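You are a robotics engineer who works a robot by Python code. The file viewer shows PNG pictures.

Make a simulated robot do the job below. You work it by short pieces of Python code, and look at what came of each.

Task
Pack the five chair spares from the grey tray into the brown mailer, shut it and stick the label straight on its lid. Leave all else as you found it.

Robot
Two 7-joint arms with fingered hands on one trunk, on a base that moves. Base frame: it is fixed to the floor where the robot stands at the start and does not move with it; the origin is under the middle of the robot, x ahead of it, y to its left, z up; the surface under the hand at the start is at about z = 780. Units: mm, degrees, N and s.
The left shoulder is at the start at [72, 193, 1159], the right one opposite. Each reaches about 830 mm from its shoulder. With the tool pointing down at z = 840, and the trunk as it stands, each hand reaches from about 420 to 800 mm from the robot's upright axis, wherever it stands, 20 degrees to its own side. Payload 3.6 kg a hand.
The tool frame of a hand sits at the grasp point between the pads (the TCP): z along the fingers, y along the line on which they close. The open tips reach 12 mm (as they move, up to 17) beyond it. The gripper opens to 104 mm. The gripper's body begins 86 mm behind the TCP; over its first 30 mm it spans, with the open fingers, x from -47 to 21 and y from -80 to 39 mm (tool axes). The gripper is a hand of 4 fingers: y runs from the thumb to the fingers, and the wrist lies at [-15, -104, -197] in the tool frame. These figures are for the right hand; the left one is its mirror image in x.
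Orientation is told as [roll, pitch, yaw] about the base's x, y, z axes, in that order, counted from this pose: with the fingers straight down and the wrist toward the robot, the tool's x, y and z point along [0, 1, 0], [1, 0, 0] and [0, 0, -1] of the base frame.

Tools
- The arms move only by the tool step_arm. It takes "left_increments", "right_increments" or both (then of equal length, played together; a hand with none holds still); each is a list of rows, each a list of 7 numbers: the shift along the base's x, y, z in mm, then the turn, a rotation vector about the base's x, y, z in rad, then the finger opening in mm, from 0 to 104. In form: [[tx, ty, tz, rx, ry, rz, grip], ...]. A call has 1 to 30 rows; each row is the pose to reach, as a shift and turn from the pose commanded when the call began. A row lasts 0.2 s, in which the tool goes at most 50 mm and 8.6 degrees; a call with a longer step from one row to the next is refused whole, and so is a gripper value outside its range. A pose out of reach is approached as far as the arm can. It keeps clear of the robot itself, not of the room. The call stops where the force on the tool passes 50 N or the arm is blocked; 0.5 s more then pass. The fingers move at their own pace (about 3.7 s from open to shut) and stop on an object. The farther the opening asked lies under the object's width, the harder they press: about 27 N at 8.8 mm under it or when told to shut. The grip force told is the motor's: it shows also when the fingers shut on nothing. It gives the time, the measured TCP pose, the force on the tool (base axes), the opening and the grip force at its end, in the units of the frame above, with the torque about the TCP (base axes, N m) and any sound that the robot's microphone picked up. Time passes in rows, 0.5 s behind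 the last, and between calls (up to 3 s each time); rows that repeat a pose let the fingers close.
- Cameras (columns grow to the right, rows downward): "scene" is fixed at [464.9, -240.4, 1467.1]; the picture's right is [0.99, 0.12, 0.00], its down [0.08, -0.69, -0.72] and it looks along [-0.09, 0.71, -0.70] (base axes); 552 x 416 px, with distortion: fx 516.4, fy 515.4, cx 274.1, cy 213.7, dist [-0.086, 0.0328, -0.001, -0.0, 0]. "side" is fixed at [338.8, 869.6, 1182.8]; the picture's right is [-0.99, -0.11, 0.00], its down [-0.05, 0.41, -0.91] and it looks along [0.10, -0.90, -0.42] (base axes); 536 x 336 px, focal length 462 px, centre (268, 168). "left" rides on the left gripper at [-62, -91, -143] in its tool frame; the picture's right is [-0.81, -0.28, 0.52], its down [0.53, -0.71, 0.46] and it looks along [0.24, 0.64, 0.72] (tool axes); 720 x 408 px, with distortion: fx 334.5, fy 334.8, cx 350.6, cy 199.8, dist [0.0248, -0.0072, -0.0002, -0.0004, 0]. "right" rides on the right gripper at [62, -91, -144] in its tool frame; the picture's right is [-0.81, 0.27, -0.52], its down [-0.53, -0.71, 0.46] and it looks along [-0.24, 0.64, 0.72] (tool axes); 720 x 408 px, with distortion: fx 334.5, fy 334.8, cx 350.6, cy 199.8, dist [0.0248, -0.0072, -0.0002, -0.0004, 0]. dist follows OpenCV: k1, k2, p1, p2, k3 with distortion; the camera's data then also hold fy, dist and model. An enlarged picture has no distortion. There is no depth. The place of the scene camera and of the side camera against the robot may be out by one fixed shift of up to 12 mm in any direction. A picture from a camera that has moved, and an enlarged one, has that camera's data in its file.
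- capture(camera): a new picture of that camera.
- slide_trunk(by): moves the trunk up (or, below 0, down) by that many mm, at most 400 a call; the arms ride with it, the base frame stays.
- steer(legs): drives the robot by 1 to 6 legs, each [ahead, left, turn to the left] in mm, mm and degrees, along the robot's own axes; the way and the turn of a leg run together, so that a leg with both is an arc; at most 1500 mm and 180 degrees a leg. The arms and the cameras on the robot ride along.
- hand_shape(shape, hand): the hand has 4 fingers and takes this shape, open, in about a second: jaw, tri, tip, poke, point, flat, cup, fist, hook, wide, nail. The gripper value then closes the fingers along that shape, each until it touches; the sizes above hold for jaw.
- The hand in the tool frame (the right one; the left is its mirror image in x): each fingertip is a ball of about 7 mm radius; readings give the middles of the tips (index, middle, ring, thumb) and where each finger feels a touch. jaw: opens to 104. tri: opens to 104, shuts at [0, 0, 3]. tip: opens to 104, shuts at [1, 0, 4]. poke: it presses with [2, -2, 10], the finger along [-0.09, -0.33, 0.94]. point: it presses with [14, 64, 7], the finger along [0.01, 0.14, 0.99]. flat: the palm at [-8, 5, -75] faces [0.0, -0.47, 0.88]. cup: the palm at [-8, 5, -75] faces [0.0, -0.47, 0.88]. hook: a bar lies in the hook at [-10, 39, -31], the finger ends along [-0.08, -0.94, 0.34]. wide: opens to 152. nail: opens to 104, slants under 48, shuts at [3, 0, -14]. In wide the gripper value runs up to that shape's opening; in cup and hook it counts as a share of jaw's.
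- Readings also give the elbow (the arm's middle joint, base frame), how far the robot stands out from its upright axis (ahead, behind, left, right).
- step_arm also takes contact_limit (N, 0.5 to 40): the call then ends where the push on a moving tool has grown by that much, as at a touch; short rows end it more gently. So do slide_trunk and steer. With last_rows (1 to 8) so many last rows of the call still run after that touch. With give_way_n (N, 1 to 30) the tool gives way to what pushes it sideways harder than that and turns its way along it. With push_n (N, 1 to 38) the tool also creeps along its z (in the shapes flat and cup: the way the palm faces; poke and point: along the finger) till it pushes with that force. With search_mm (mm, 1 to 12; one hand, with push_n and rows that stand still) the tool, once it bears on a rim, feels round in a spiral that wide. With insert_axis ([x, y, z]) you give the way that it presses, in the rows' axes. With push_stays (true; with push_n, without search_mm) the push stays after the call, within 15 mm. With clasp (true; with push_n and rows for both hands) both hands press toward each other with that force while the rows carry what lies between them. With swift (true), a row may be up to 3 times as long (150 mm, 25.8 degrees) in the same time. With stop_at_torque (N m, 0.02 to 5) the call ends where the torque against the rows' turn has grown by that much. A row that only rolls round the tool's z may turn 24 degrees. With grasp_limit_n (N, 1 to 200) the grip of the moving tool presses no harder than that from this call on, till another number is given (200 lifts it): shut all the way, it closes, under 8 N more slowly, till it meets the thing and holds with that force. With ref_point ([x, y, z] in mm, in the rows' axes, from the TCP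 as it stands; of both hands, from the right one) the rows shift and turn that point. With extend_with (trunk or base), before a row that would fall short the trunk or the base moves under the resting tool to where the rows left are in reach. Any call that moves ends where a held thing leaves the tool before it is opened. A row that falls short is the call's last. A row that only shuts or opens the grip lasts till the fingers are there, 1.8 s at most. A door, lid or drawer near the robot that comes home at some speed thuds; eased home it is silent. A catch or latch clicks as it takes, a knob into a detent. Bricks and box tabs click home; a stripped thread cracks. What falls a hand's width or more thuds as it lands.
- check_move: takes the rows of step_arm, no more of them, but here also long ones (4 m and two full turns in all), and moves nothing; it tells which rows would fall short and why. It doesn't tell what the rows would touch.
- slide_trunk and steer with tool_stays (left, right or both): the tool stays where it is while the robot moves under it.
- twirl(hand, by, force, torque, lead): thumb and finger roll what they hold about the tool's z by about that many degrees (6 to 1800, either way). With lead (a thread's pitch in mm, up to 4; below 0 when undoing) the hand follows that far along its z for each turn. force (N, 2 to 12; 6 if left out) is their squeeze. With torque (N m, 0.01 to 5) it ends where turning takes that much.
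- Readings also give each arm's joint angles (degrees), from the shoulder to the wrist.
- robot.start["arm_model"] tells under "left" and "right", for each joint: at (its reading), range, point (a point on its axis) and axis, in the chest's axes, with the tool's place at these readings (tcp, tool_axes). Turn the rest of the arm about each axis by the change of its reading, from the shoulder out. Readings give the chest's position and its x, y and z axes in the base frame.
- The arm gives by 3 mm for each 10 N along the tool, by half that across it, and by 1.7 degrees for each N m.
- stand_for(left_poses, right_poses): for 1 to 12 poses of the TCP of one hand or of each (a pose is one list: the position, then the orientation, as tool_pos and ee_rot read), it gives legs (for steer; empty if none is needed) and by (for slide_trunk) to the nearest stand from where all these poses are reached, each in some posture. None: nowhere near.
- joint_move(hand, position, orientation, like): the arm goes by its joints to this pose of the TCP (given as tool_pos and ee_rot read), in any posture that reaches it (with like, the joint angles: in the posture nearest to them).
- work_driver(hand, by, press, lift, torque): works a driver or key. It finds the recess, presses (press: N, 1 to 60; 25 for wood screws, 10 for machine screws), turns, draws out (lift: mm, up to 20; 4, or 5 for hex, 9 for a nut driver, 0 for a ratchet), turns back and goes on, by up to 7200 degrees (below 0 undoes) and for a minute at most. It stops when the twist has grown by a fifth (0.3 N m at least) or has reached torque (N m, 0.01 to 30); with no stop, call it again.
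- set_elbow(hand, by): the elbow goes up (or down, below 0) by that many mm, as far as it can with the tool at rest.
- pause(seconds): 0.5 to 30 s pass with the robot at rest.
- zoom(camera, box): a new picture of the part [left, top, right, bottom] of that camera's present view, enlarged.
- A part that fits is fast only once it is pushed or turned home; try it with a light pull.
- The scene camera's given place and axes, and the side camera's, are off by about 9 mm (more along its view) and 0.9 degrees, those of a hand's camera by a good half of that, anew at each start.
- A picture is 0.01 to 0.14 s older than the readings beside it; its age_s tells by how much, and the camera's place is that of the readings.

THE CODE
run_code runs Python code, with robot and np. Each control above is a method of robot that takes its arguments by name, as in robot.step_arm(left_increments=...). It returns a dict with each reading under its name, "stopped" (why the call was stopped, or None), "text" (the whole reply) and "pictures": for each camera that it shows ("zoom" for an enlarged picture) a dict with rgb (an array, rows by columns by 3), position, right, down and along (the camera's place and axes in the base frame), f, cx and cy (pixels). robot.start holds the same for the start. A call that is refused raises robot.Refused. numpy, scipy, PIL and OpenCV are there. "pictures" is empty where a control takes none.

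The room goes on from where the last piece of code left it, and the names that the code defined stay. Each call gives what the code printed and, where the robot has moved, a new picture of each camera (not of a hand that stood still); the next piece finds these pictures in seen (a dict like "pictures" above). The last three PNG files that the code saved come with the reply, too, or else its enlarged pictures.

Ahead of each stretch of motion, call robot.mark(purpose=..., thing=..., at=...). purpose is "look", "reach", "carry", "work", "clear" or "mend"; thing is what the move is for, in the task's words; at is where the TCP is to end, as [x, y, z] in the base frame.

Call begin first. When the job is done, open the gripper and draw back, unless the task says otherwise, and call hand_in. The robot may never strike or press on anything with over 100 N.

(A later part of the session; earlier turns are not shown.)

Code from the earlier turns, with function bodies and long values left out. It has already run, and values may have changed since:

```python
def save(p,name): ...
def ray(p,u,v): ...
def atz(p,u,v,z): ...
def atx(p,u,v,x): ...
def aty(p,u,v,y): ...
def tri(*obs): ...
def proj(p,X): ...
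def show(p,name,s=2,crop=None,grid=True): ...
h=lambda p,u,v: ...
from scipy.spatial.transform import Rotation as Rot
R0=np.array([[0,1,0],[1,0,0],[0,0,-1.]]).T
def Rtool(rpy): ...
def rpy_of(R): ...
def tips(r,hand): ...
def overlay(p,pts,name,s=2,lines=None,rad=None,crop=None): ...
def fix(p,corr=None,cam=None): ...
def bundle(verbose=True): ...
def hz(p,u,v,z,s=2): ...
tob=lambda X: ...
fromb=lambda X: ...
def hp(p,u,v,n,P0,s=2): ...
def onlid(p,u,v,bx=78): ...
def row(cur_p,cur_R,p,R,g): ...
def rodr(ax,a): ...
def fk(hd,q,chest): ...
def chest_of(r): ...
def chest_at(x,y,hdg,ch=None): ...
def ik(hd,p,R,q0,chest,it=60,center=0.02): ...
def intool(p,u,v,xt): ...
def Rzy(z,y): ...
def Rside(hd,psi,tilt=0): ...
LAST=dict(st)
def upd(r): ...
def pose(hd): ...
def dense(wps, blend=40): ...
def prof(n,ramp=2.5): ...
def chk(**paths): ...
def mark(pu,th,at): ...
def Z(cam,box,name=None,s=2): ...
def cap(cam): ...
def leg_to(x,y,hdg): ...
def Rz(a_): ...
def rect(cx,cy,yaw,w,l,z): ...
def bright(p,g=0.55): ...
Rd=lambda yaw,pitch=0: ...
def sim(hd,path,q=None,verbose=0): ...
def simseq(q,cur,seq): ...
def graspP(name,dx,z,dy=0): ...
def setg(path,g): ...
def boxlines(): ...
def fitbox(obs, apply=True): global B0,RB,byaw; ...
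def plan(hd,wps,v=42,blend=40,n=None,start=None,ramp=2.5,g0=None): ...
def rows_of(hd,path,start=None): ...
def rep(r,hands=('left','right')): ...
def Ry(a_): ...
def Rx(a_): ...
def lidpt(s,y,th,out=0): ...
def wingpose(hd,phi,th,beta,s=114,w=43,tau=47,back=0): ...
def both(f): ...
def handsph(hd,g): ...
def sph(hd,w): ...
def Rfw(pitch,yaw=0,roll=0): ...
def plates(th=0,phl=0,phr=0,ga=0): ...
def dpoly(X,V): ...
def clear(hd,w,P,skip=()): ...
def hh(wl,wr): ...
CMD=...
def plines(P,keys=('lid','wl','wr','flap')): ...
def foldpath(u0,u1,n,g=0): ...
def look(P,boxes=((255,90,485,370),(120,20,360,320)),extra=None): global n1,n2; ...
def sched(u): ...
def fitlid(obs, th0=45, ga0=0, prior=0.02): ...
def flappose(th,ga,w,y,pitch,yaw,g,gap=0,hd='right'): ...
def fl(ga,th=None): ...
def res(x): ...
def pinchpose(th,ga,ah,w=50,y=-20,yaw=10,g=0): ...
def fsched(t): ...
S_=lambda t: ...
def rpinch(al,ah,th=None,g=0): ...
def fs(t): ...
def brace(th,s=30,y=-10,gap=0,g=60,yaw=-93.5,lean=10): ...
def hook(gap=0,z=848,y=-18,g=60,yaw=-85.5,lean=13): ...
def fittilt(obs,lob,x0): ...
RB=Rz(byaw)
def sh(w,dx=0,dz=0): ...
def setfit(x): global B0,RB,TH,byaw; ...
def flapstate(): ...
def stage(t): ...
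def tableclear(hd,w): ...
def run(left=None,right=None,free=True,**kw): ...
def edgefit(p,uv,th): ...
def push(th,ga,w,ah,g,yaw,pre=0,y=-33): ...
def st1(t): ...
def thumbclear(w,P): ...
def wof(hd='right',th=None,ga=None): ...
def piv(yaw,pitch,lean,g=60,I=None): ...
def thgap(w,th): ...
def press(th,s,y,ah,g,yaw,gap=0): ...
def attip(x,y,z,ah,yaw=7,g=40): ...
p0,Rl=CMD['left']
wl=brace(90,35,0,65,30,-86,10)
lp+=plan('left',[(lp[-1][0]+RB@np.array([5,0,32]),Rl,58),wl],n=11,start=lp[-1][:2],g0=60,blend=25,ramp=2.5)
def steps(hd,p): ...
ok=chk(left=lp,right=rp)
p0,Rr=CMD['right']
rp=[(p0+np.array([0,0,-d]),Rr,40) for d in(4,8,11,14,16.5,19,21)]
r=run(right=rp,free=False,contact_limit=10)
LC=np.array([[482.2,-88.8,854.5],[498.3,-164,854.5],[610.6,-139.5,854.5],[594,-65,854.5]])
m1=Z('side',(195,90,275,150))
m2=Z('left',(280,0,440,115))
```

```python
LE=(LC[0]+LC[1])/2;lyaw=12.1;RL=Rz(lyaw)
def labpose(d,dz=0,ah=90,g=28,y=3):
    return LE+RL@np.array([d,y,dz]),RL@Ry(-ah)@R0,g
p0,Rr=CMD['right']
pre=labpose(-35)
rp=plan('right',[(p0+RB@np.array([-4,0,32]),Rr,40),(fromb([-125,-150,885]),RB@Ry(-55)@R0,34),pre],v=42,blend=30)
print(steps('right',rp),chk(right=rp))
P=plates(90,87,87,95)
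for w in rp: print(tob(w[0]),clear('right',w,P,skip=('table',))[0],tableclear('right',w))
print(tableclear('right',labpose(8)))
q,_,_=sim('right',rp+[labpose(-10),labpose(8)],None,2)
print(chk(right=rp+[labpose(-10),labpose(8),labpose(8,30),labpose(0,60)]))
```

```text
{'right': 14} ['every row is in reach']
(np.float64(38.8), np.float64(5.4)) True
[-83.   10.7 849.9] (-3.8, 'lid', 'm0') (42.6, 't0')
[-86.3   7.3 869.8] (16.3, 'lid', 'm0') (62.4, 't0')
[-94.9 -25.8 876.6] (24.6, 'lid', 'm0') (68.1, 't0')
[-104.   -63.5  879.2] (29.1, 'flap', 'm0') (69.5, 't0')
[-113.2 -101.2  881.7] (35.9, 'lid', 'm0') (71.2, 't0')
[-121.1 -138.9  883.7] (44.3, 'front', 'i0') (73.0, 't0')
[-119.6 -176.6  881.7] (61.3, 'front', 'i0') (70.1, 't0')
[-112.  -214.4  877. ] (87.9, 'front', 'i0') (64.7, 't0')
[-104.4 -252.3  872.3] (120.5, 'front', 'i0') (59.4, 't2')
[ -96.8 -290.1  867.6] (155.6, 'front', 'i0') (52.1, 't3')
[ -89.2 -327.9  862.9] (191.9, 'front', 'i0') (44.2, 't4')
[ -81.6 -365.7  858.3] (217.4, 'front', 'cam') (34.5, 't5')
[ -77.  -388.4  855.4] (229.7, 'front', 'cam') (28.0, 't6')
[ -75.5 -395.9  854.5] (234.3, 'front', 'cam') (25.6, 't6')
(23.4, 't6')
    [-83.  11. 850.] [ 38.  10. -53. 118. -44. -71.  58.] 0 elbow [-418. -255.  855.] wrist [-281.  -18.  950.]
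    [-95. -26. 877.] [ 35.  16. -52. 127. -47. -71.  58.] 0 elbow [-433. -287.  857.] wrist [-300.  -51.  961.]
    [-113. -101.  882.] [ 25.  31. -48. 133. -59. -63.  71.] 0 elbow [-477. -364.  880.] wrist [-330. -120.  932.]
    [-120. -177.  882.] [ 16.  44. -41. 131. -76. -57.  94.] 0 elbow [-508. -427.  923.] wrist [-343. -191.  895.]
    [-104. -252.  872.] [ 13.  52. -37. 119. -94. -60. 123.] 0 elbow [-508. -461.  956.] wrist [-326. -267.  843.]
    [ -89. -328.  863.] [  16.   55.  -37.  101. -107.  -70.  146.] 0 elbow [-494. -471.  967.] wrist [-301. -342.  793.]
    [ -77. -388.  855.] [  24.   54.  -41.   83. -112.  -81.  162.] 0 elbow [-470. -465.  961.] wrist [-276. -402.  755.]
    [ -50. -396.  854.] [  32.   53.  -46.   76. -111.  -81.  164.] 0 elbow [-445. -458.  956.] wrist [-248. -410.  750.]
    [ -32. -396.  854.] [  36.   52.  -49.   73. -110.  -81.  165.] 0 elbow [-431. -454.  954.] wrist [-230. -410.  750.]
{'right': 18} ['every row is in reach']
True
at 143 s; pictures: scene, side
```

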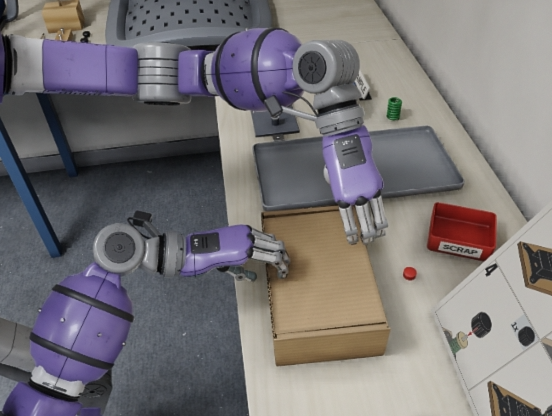

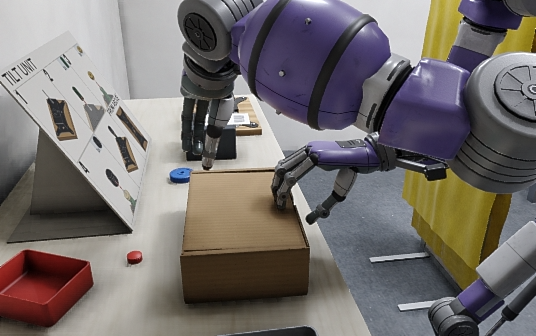

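```python
up=(p0+RB@np.array([-8,-12,45]),RB@Ry(-39)@R0@Ry(3),40)
rp=plan('right',[(p0+RB@np.array([0,-1,16]),Rr,40),up],n=5,blend=10,ramp=2)
print([tob(w[0]) for w in rp])
mark('clear','mailer lid',up[0])
r=run(right=rp)
n1=Z('scene',(240,190,420,375),'a.png');n2=Z('side',(160,140,340,320),'b.png')
```

```text
[array([-82. ,  10.4, 846.2]), array([-82.5,   9.1, 858. ]), array([-86. ,   4.2, 872.7]), array([-89. ,   0.1, 883.6]), array([-90. ,  -1.3, 887.2])]
t 144.3 stopped: None
right pos [354.7, 251.0, 887.8] box [-90.8  -1.4 887.8] cmd [-90.3  -1.3 887.4] rot [3.1, -39.0, 12.7] F [-0.3, -0.4, -0.8] M [0.0, 0.0, 0.01] w 40.5 gf 0.1 
   q [38.4, 12.1, -54.1, 125.2, -46.0, -74.0, 55.3] elbow [-415.4 -264.6  855. ] tips [[5.8, 26.7, 4.1], [-11.9, 26.4, 3.6], [-28.0, 27.4, 0.1], [0.2, -27.8, 3.4]]
at 144 s; pictures: scene, right, side, a.png, b.png
```

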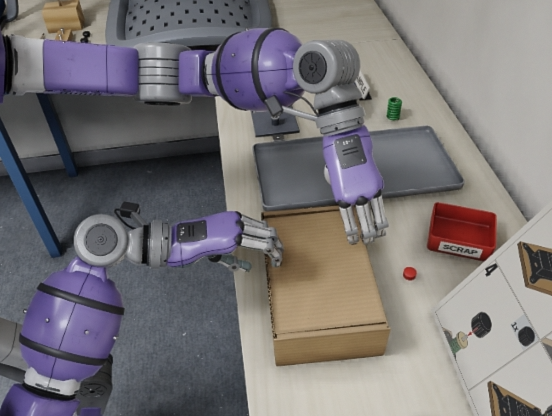

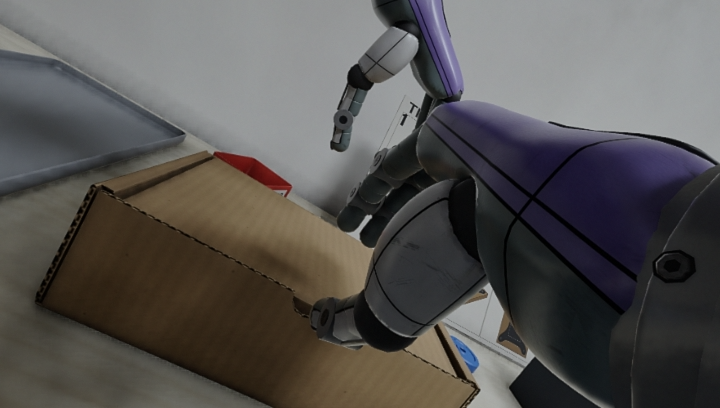

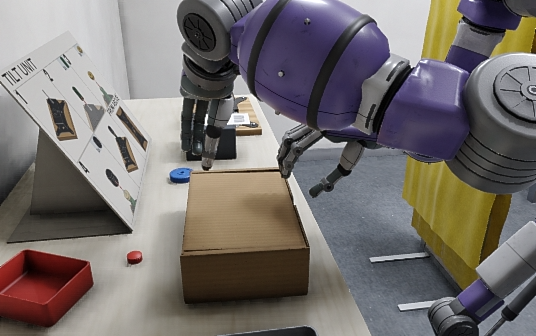

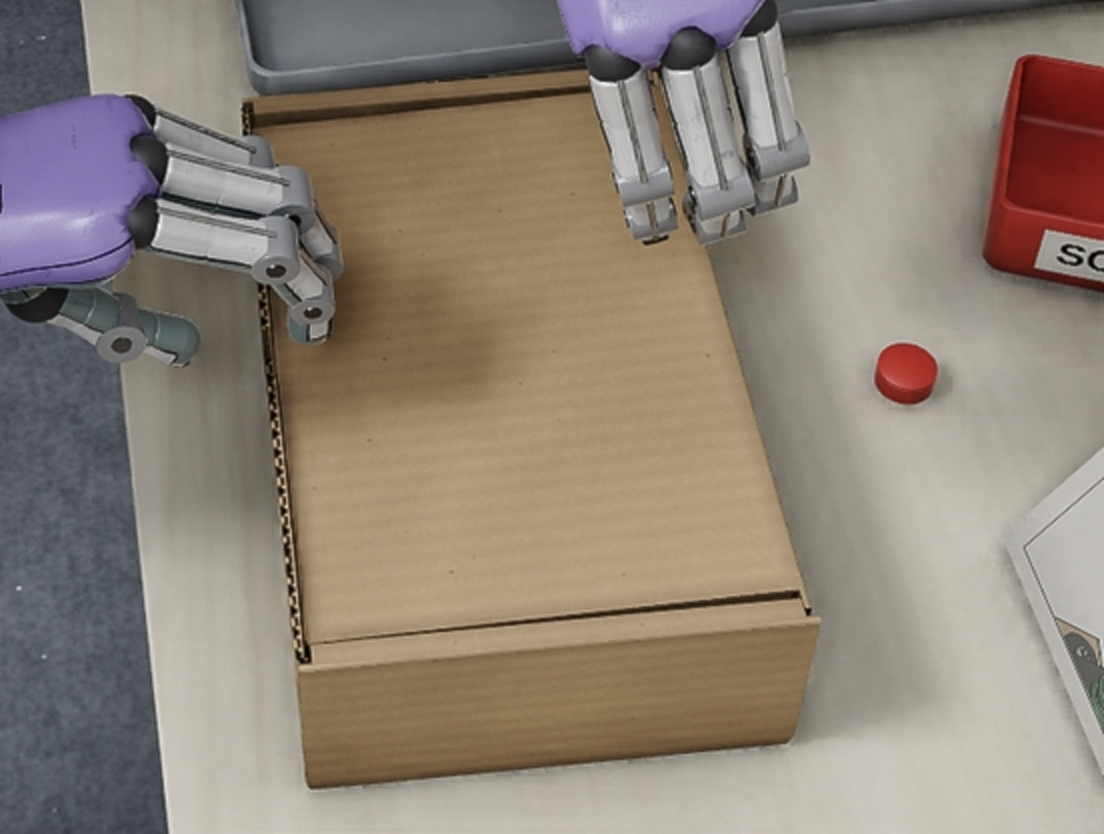

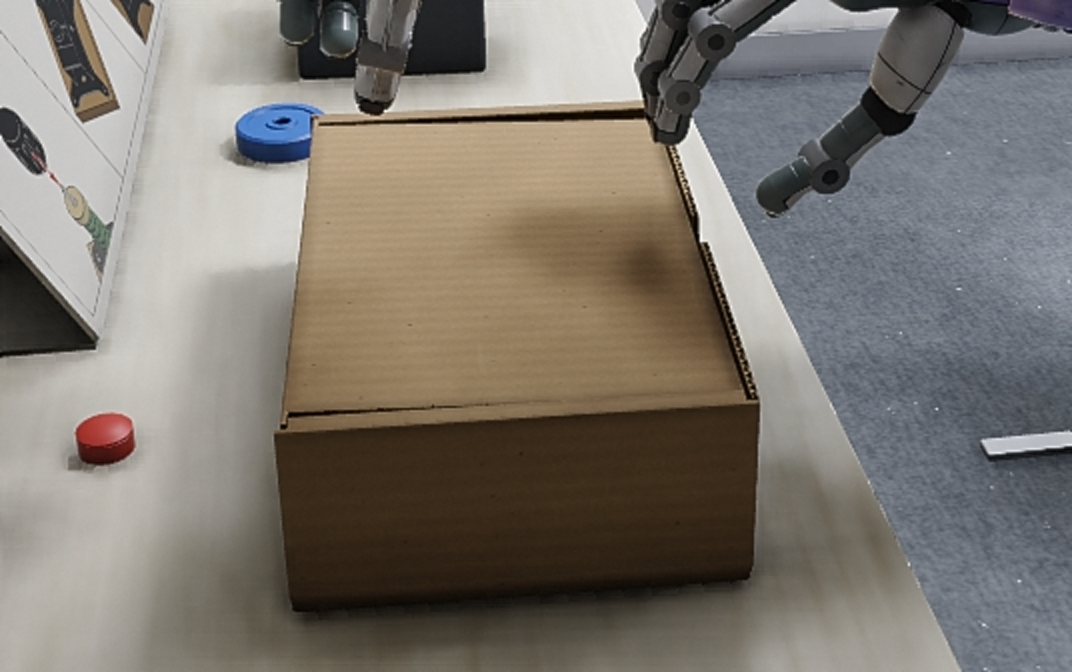

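```python
TH=92.3
rp=plan('right',[(fromb([-105,-200,882]),RB@Ry(-62)@R0,34),pre],v=42,blend=80)
P=plates(90,87,87,95)
print(steps('right',rp),min(clear('right',w,P,skip=('table',))[0] for w in rp),min(tableclear('right',w) for w in rp))
if chk(right=rp):
    mark('reach','label',labpose(8)[0])
    r=run(right=rp)
    T_=tips(LAST,'right')
    m1=Z('side',(215,85,315,160));overlay(fix(m1),T_,'a.png',lines=[list(LC)+[LC[0]]],rad=7)
    m2=cap('right');overlay(fix(m2),T_,'b.png',lines=[list(LC)+[LC[0]]],rad=7)
    m3=Z('left',(280,0,440,115));overlay(fix(m3),T_,'c.png',lines=[list(LC)+[LC[0]]],rad=7)
```

```text
(np.float64(41.6), np.float64(5.8)) (24.6, 'front', 't0') (25.6, 't6')
{'right': 12} ['every row is in reach']
t 147.2 stopped: None
right pos [454.3, -129.9, 854.5] box [ -76.4 -394.8  854.5] cmd [ -75.8 -395.5  854.5] rot [-36.5, -89.7, 48.9] F [0.2, -0.1, -0.3] M [0.04, 0.02, 0.01] w 29.0 gf 0.1 
   q [23.5, 53.6, -39.1, 80.8, -114.0, -80.9, 163.9] elbow [-470.7 -464.8  959.4] tips [[5.8, 21.1, 4.3], [-10.9, 22.0, 4.0], [-28.7, 21.2, -0.2], [0.3, -22.2, 2.8]]
at 147 s; pictures: scene, right, side, a.png, b.png, c.png
```

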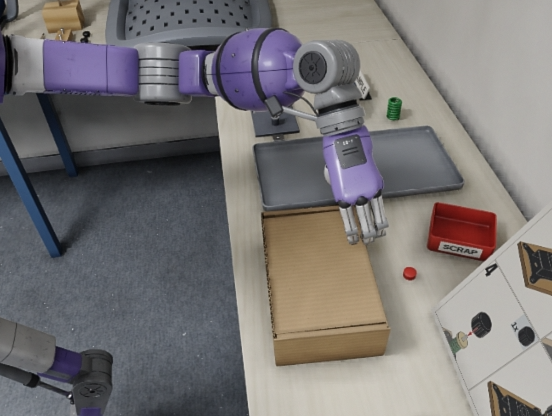

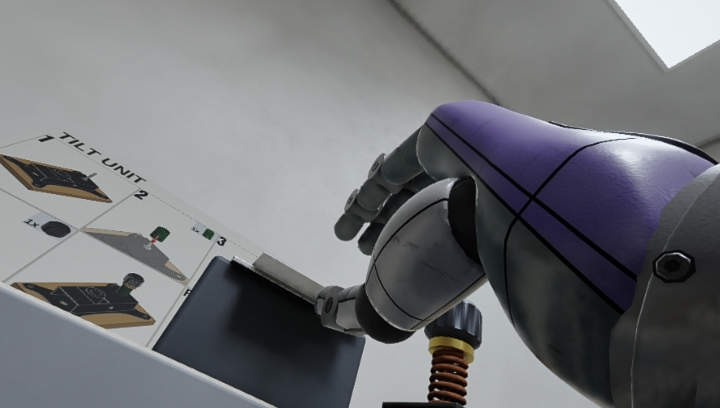

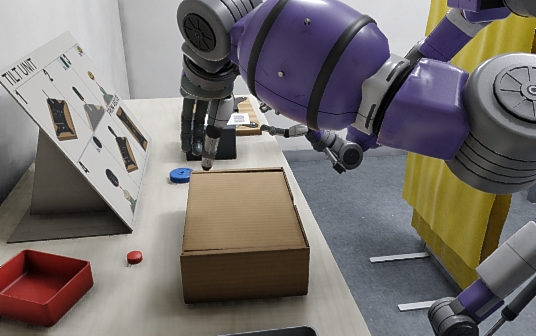

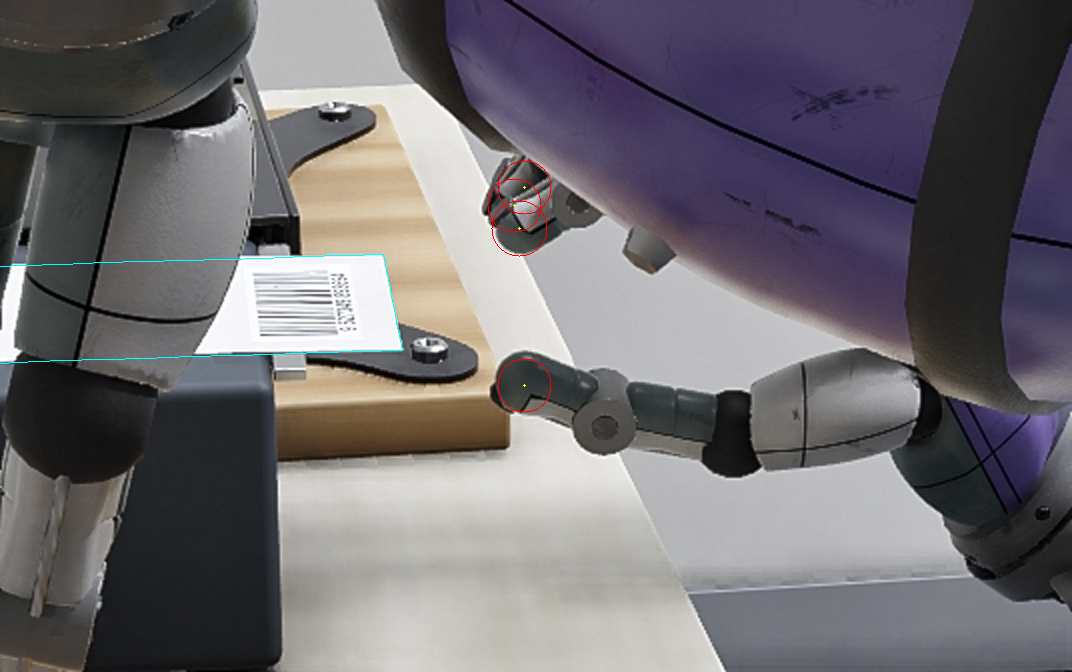

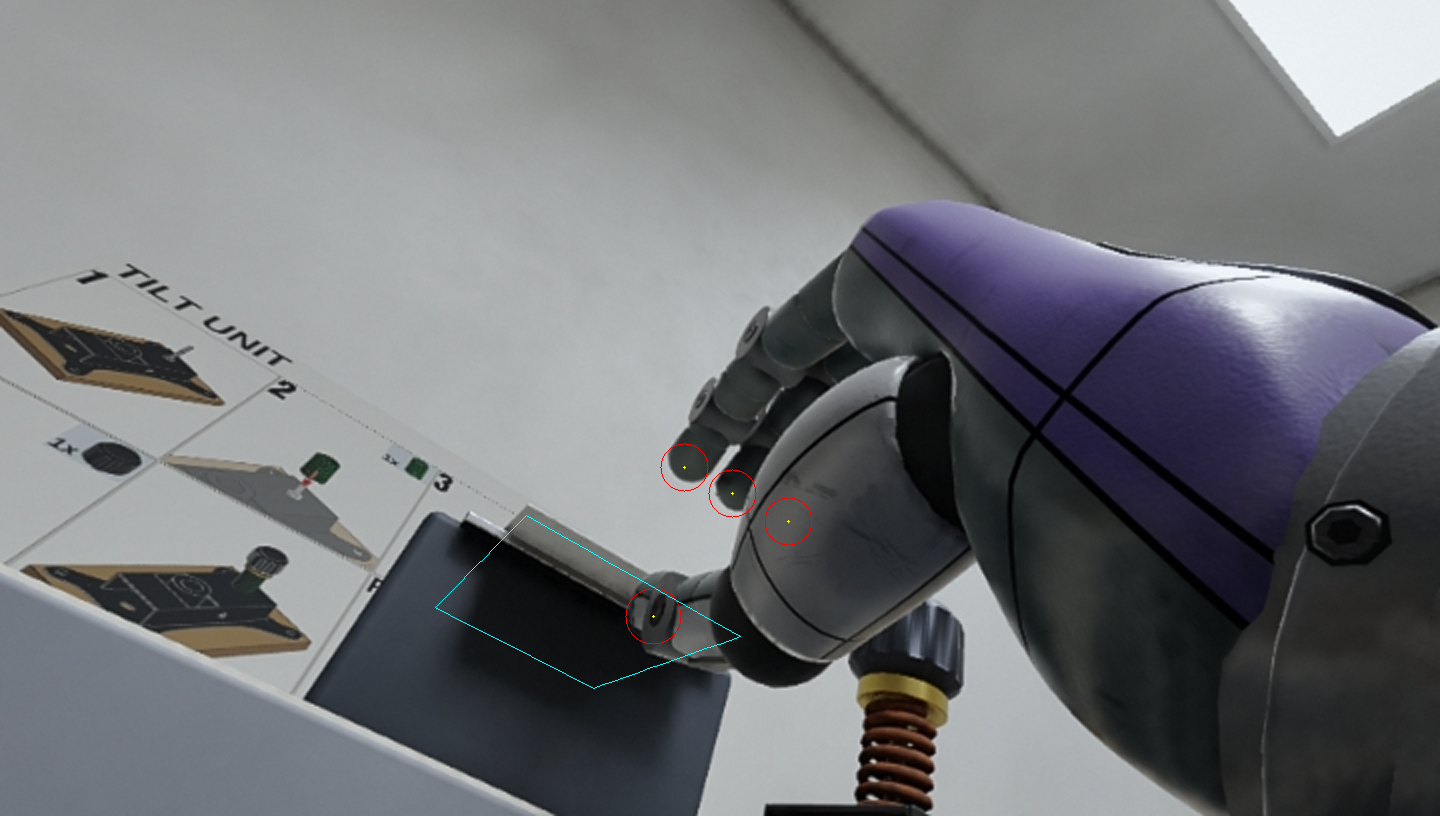

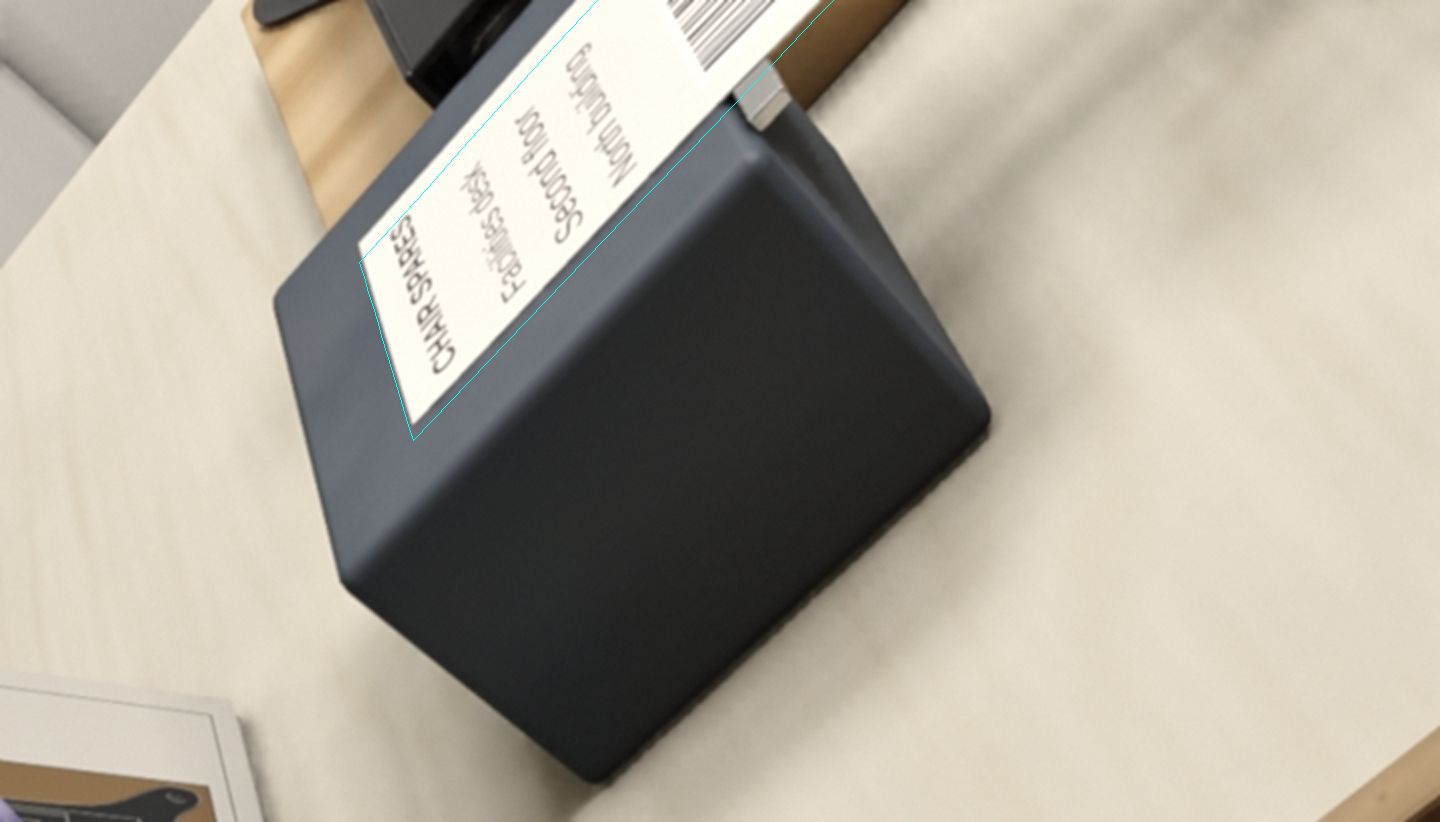

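```python
m2=Z('right',(220,200,400,330));overlay(fix(m2),T_,'b.png',lines=[list(LC[:2])],rad=7)
n1=Z('scene',(240,190,420,375),'a.png')
```

```text
at 147 s; pictures: b.png, a.png
```

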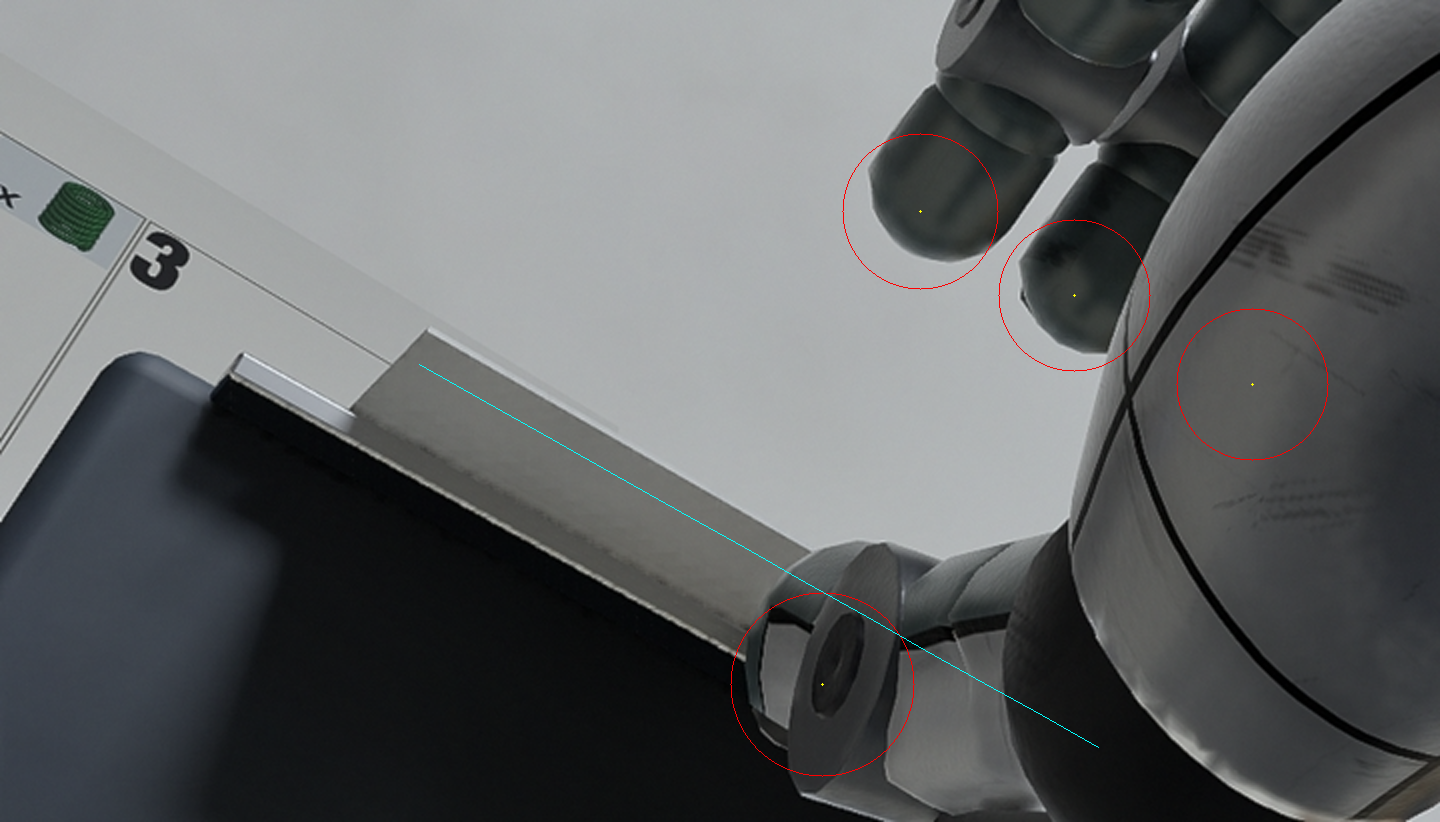

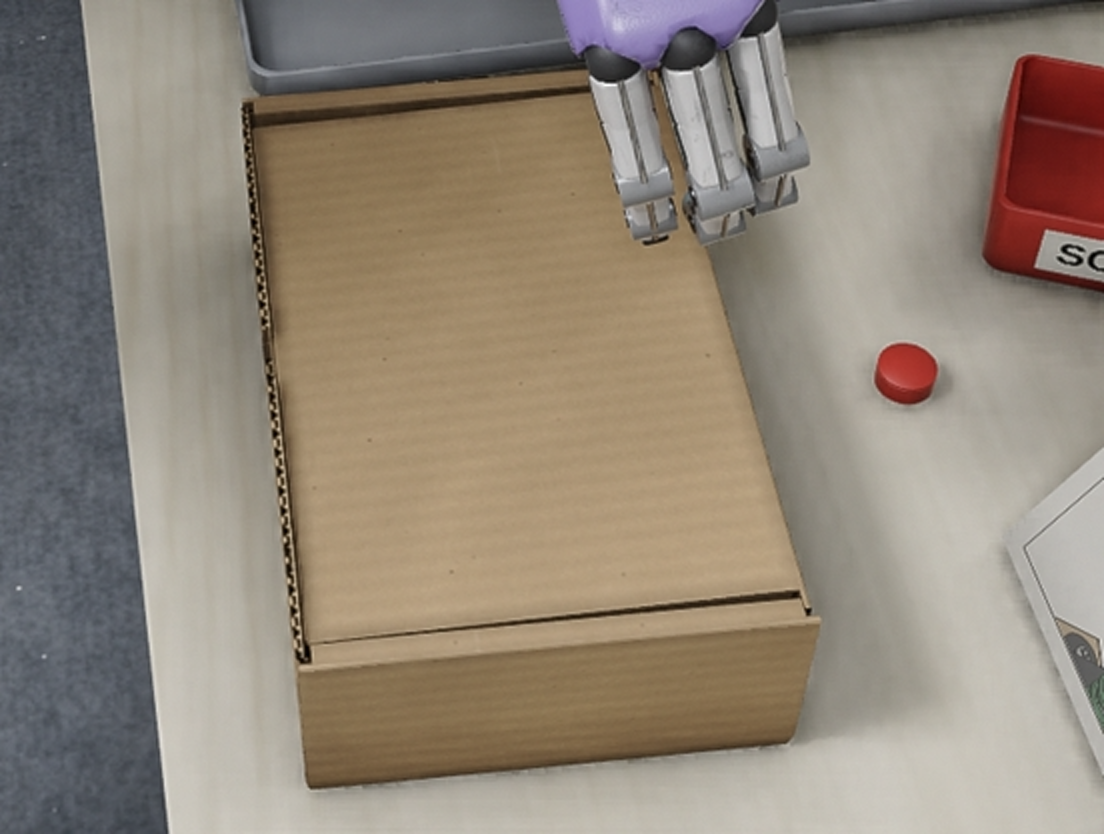

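```python
def F(o): return (fix(o[0]),o[1],o[2])
c,e=tri(F(h(m2,430,330)),F(h(m1,402,350)));print(c,e,(c-LE)@RL)
c2,e=tri(F(h(m2,243,352)),F(h(m1,307,367)));print('bar',c2,e,(c2-LE)@RL)
c3,e=tri(F(h(m2,936,196)),F(h(m1,519,229)));print('index',c3,e,T_[0],(c3-T_[0])@RL)
print((pose('right')[0]-LE)@RL,(CMD['right'][0]-LE)@RL)
```

```text
[481.4 -87.8 856.1] [1.4, 1.4] [-0.6 39.6  1.6]
bar [502.3 -71.2 856.4] [1.1, 1.1] [23.4 51.4  1.9]
index [ 456.9 -123.7  876.2] [1.1, 1.1] [ 457.3 -123.2  875.6] [-0.5 -0.4  0.6]
[-35.9   4.1   0. ] [-35.3   3.4   0. ]
at 147 s; pictures: none, as the robot has not moved
```

```python
gp=labpose(7.3,0.8,90,14,2.5)
rp=plan('right',[gp],n=5,ramp=2.5)+[(gp[0],gp[1],0)]
print(chk(right=rp))
mark('reach','label',gp[0])
r=run(right=rp,grasp_limit_n=12)
T_=tips(LAST,'right');print((T_-LE)@RL)
m1=Z('side',(215,85,315,160));overlay(fix(m1),T_,'a.png',lines=[list(LC)+[LC[0]]],rad=1)
m2=Z('right',(220,160,440,320));overlay(fix(m2),T_,'b.png',lines=[list(LC[:2])],rad=1)
m3=Z('left',(280,0,440,115));overlay(fix(m3),T_,'c.png',lines=[list(LC)+[LC[0]]],rad=7)
```

```text
{'right': 6} ['every row is in reach']
True
t 149.8 stopped: None
right pos [497.6, -123.4, 855.6] box [ -32.7 -397.9  855.6] cmd [ -33.  -397.1  855.4] rot [-54.9, -89.9, 67.1] F [0.9, 0.1, 3.3] M [-0.01, -0.06, -0.01] w 0.1 gf 12.0 
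   q [31.6, 49.9, -40.1, 73.6, -115.2, -76.6, 166.8] elbow [-442.7 -449.   942. ] tips [[6.2, 4.4, 3.6], [-10.5, 4.9, 4.1], [-26.3, 5.1, 0.4], [-0.6, -7.2, 2.4]]
  * right_touch : [[5.9, 0.3, 3.8], [-12.4, -0.4, 3.7], [-27.0, -1.3, 1.1], [0.0, -0.3, 2.8]]
[[ 11.4   7.6   5.5]
 [ 11.9  -9.1   6. ]
 [  8.3 -24.9   6.2]
 [ 10.2   0.8  -6.1]]
at 150 s; pictures: scene, right, side, a.png, b.png, c.png
```

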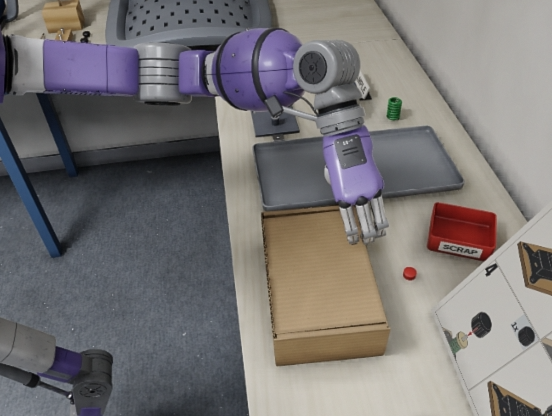

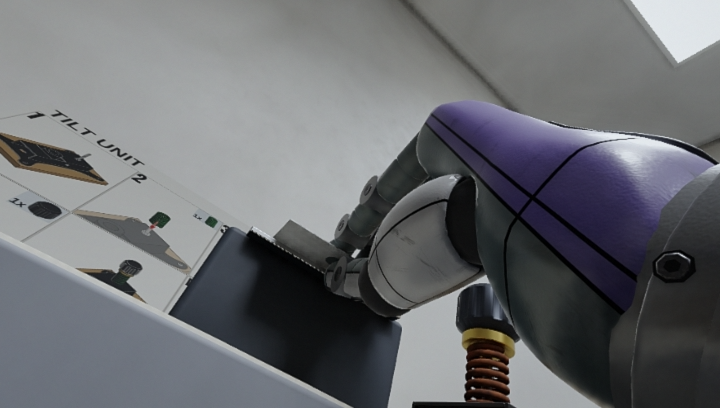

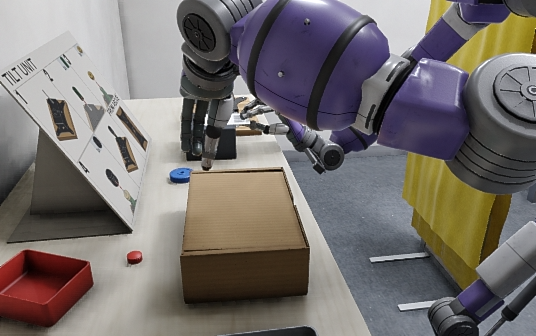

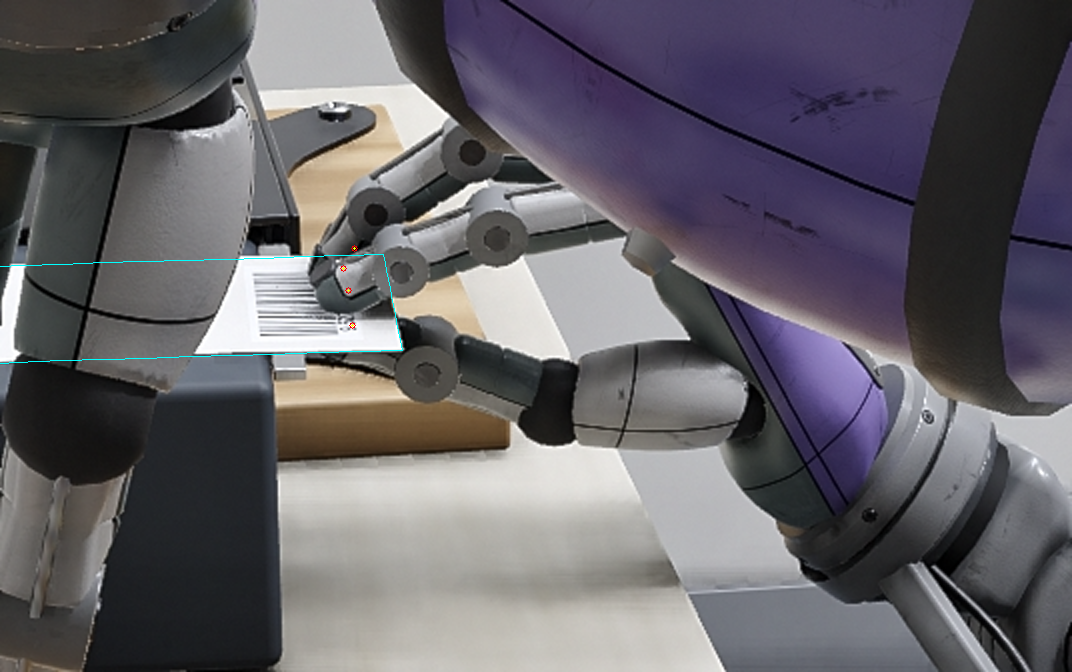

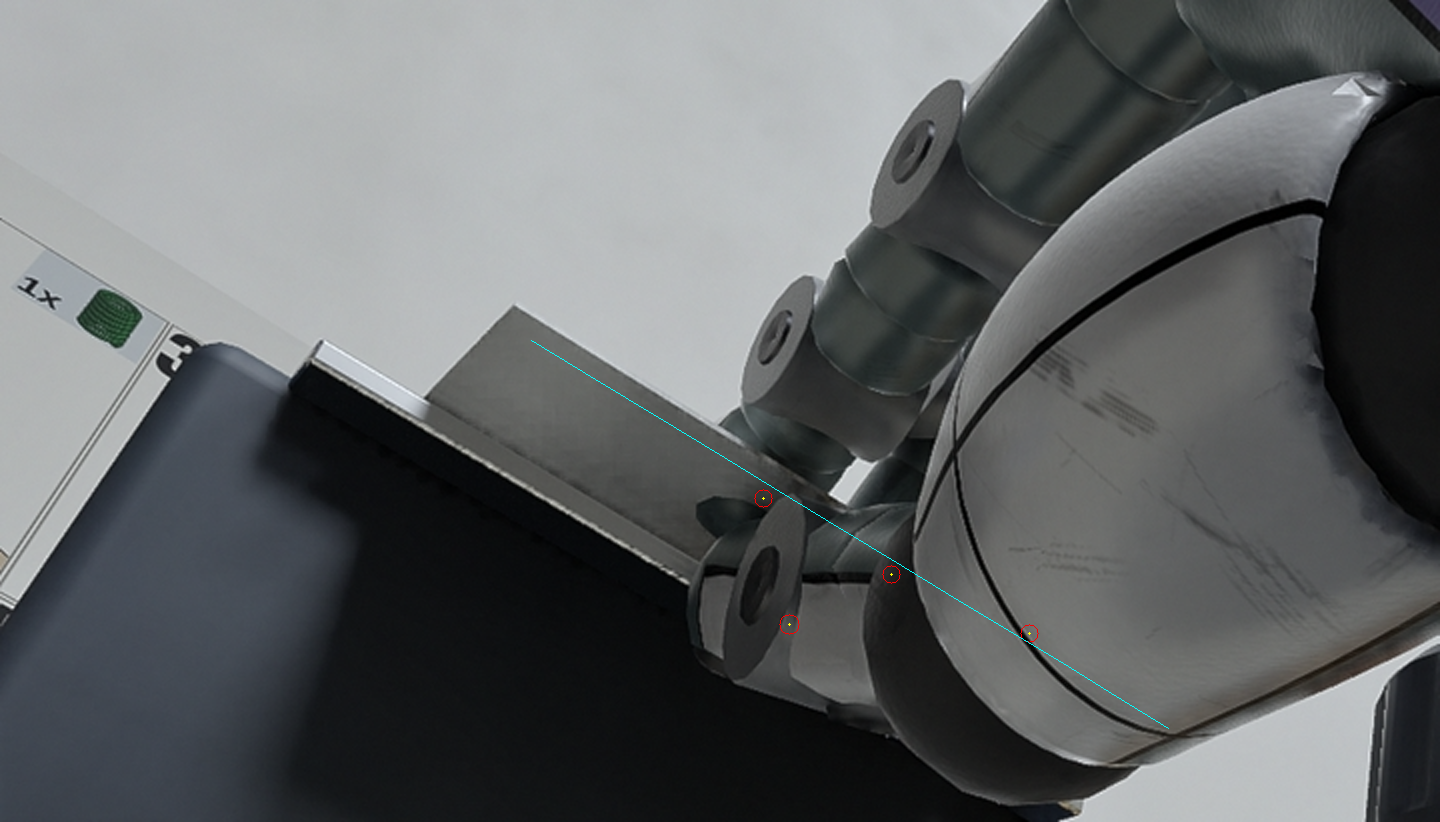

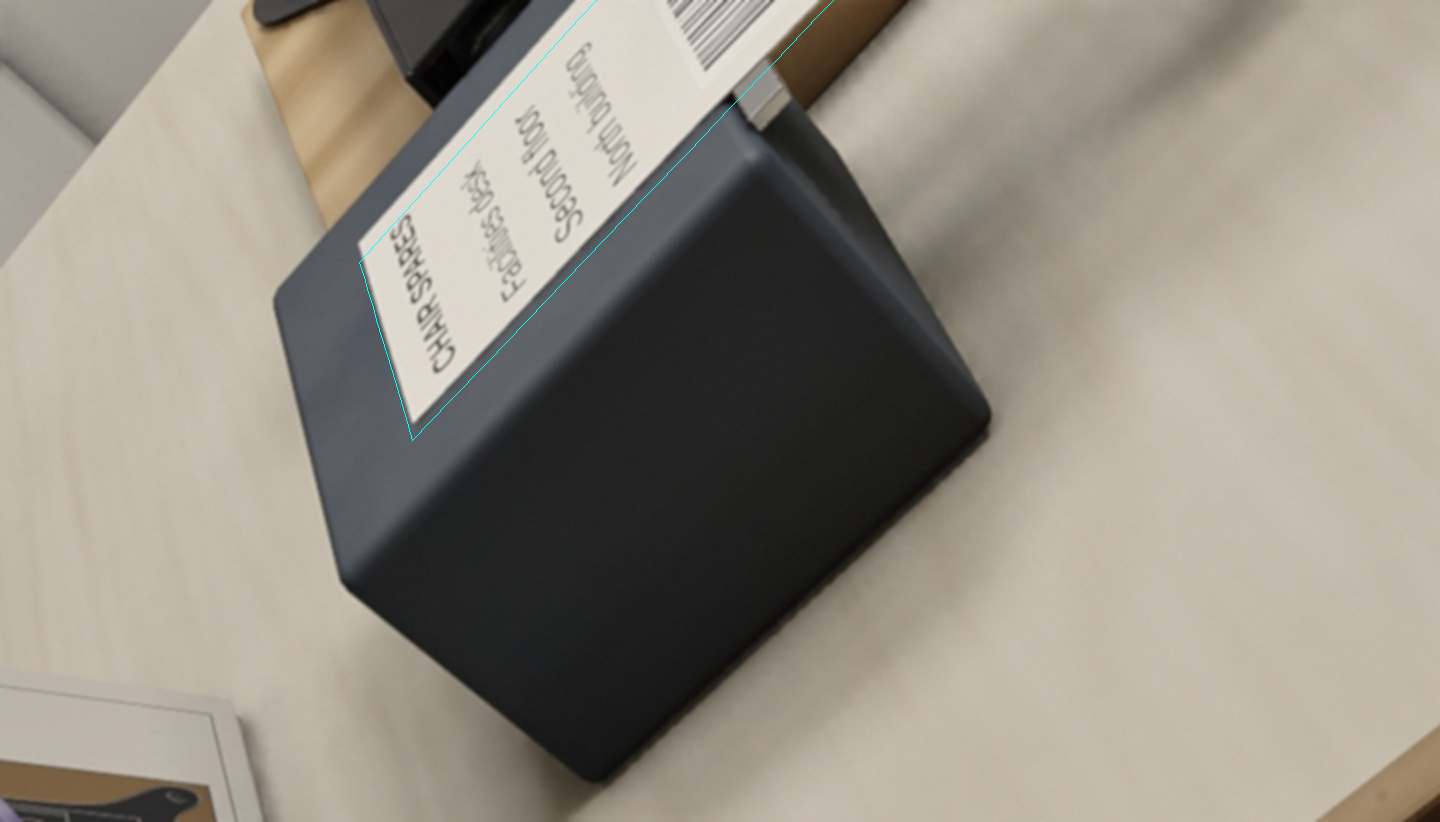

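```python
Tg=pose('right');LT=(LC+[0,0,1]-Tg[0])@Tg[1];print('label in tool',LT)
rp=[labpose(7.3-b,0.8+u,90,0,2.5) for b,u in[(0,4),(0.3,9),(1,14),(2,19),(3.5,24),(5,28)]]
print(chk(right=rp))
mark('carry','label',fromb([-50,2.5,885]))
r=run(right=rp,contact_limit=10)
T_=tips(LAST,'right');print((T_-LE)@RL)
def labnow(): p,R=pose('right');return p+LT@R.T
L_=labnow()
m1=Z('side',(195,75,315,165));overlay(fix(m1),T_,'a.png',lines=[list(L_)+[L_[0]]],rad=1)
m2=Z('right',(180,160,440,340));overlay(fix(m2),T_,'b.png',lines=[list(L_)+[L_[0]]],rad=1)
m3=Z('left',(280,0,440,115));overlay(fix(m3),T_,'c.png',lines=[list(L_)+[L_[0]]],rad=7)
```

```text
label in tool [[ 37.1  -0.1  -7.7]
 [-39.8  -0.2  -7.9]
 [-39.6  -0.  107. ]
 [ 36.7   0.1 106.6]]
{'right': 6} ['every row is in reach']
True
t 151.3 stopped: None
right pos [492.4, -122.9, 884.0] box [ -37.6 -396.2  884. ] cmd [ -38.  -396.5  883.5] rot [-25.2, -89.7, 37.6] F [-0.1, -0.1, -0.3] M [0.0, -0.01, 0.02] w 0.1 gf 11.4 
   q [28.3, 54.4, -38.0, 82.3, -111.9, -74.8, 162.8] elbow [-449.5 -466.3  962.4] tips [[6.2, 4.4, 3.6], [-10.5, 4.9, 4.1], [-27.6, 2.1, 0.3], [0.6, -5.9, 2.2]]
  * right_touch : [[6.3, -0.8, 3.7], [-11.1, -0.9, 2.8], None, [-0.3, -0.7, 3.2]]
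[[  6.4   9.2  33.9]
 [  7.   -7.5  34.4]
 [  3.3 -24.6  31.7]
 [  5.    3.6  23.6]]
at 151 s; pictures: scene, right, side, a.png, b.png, c.png
```

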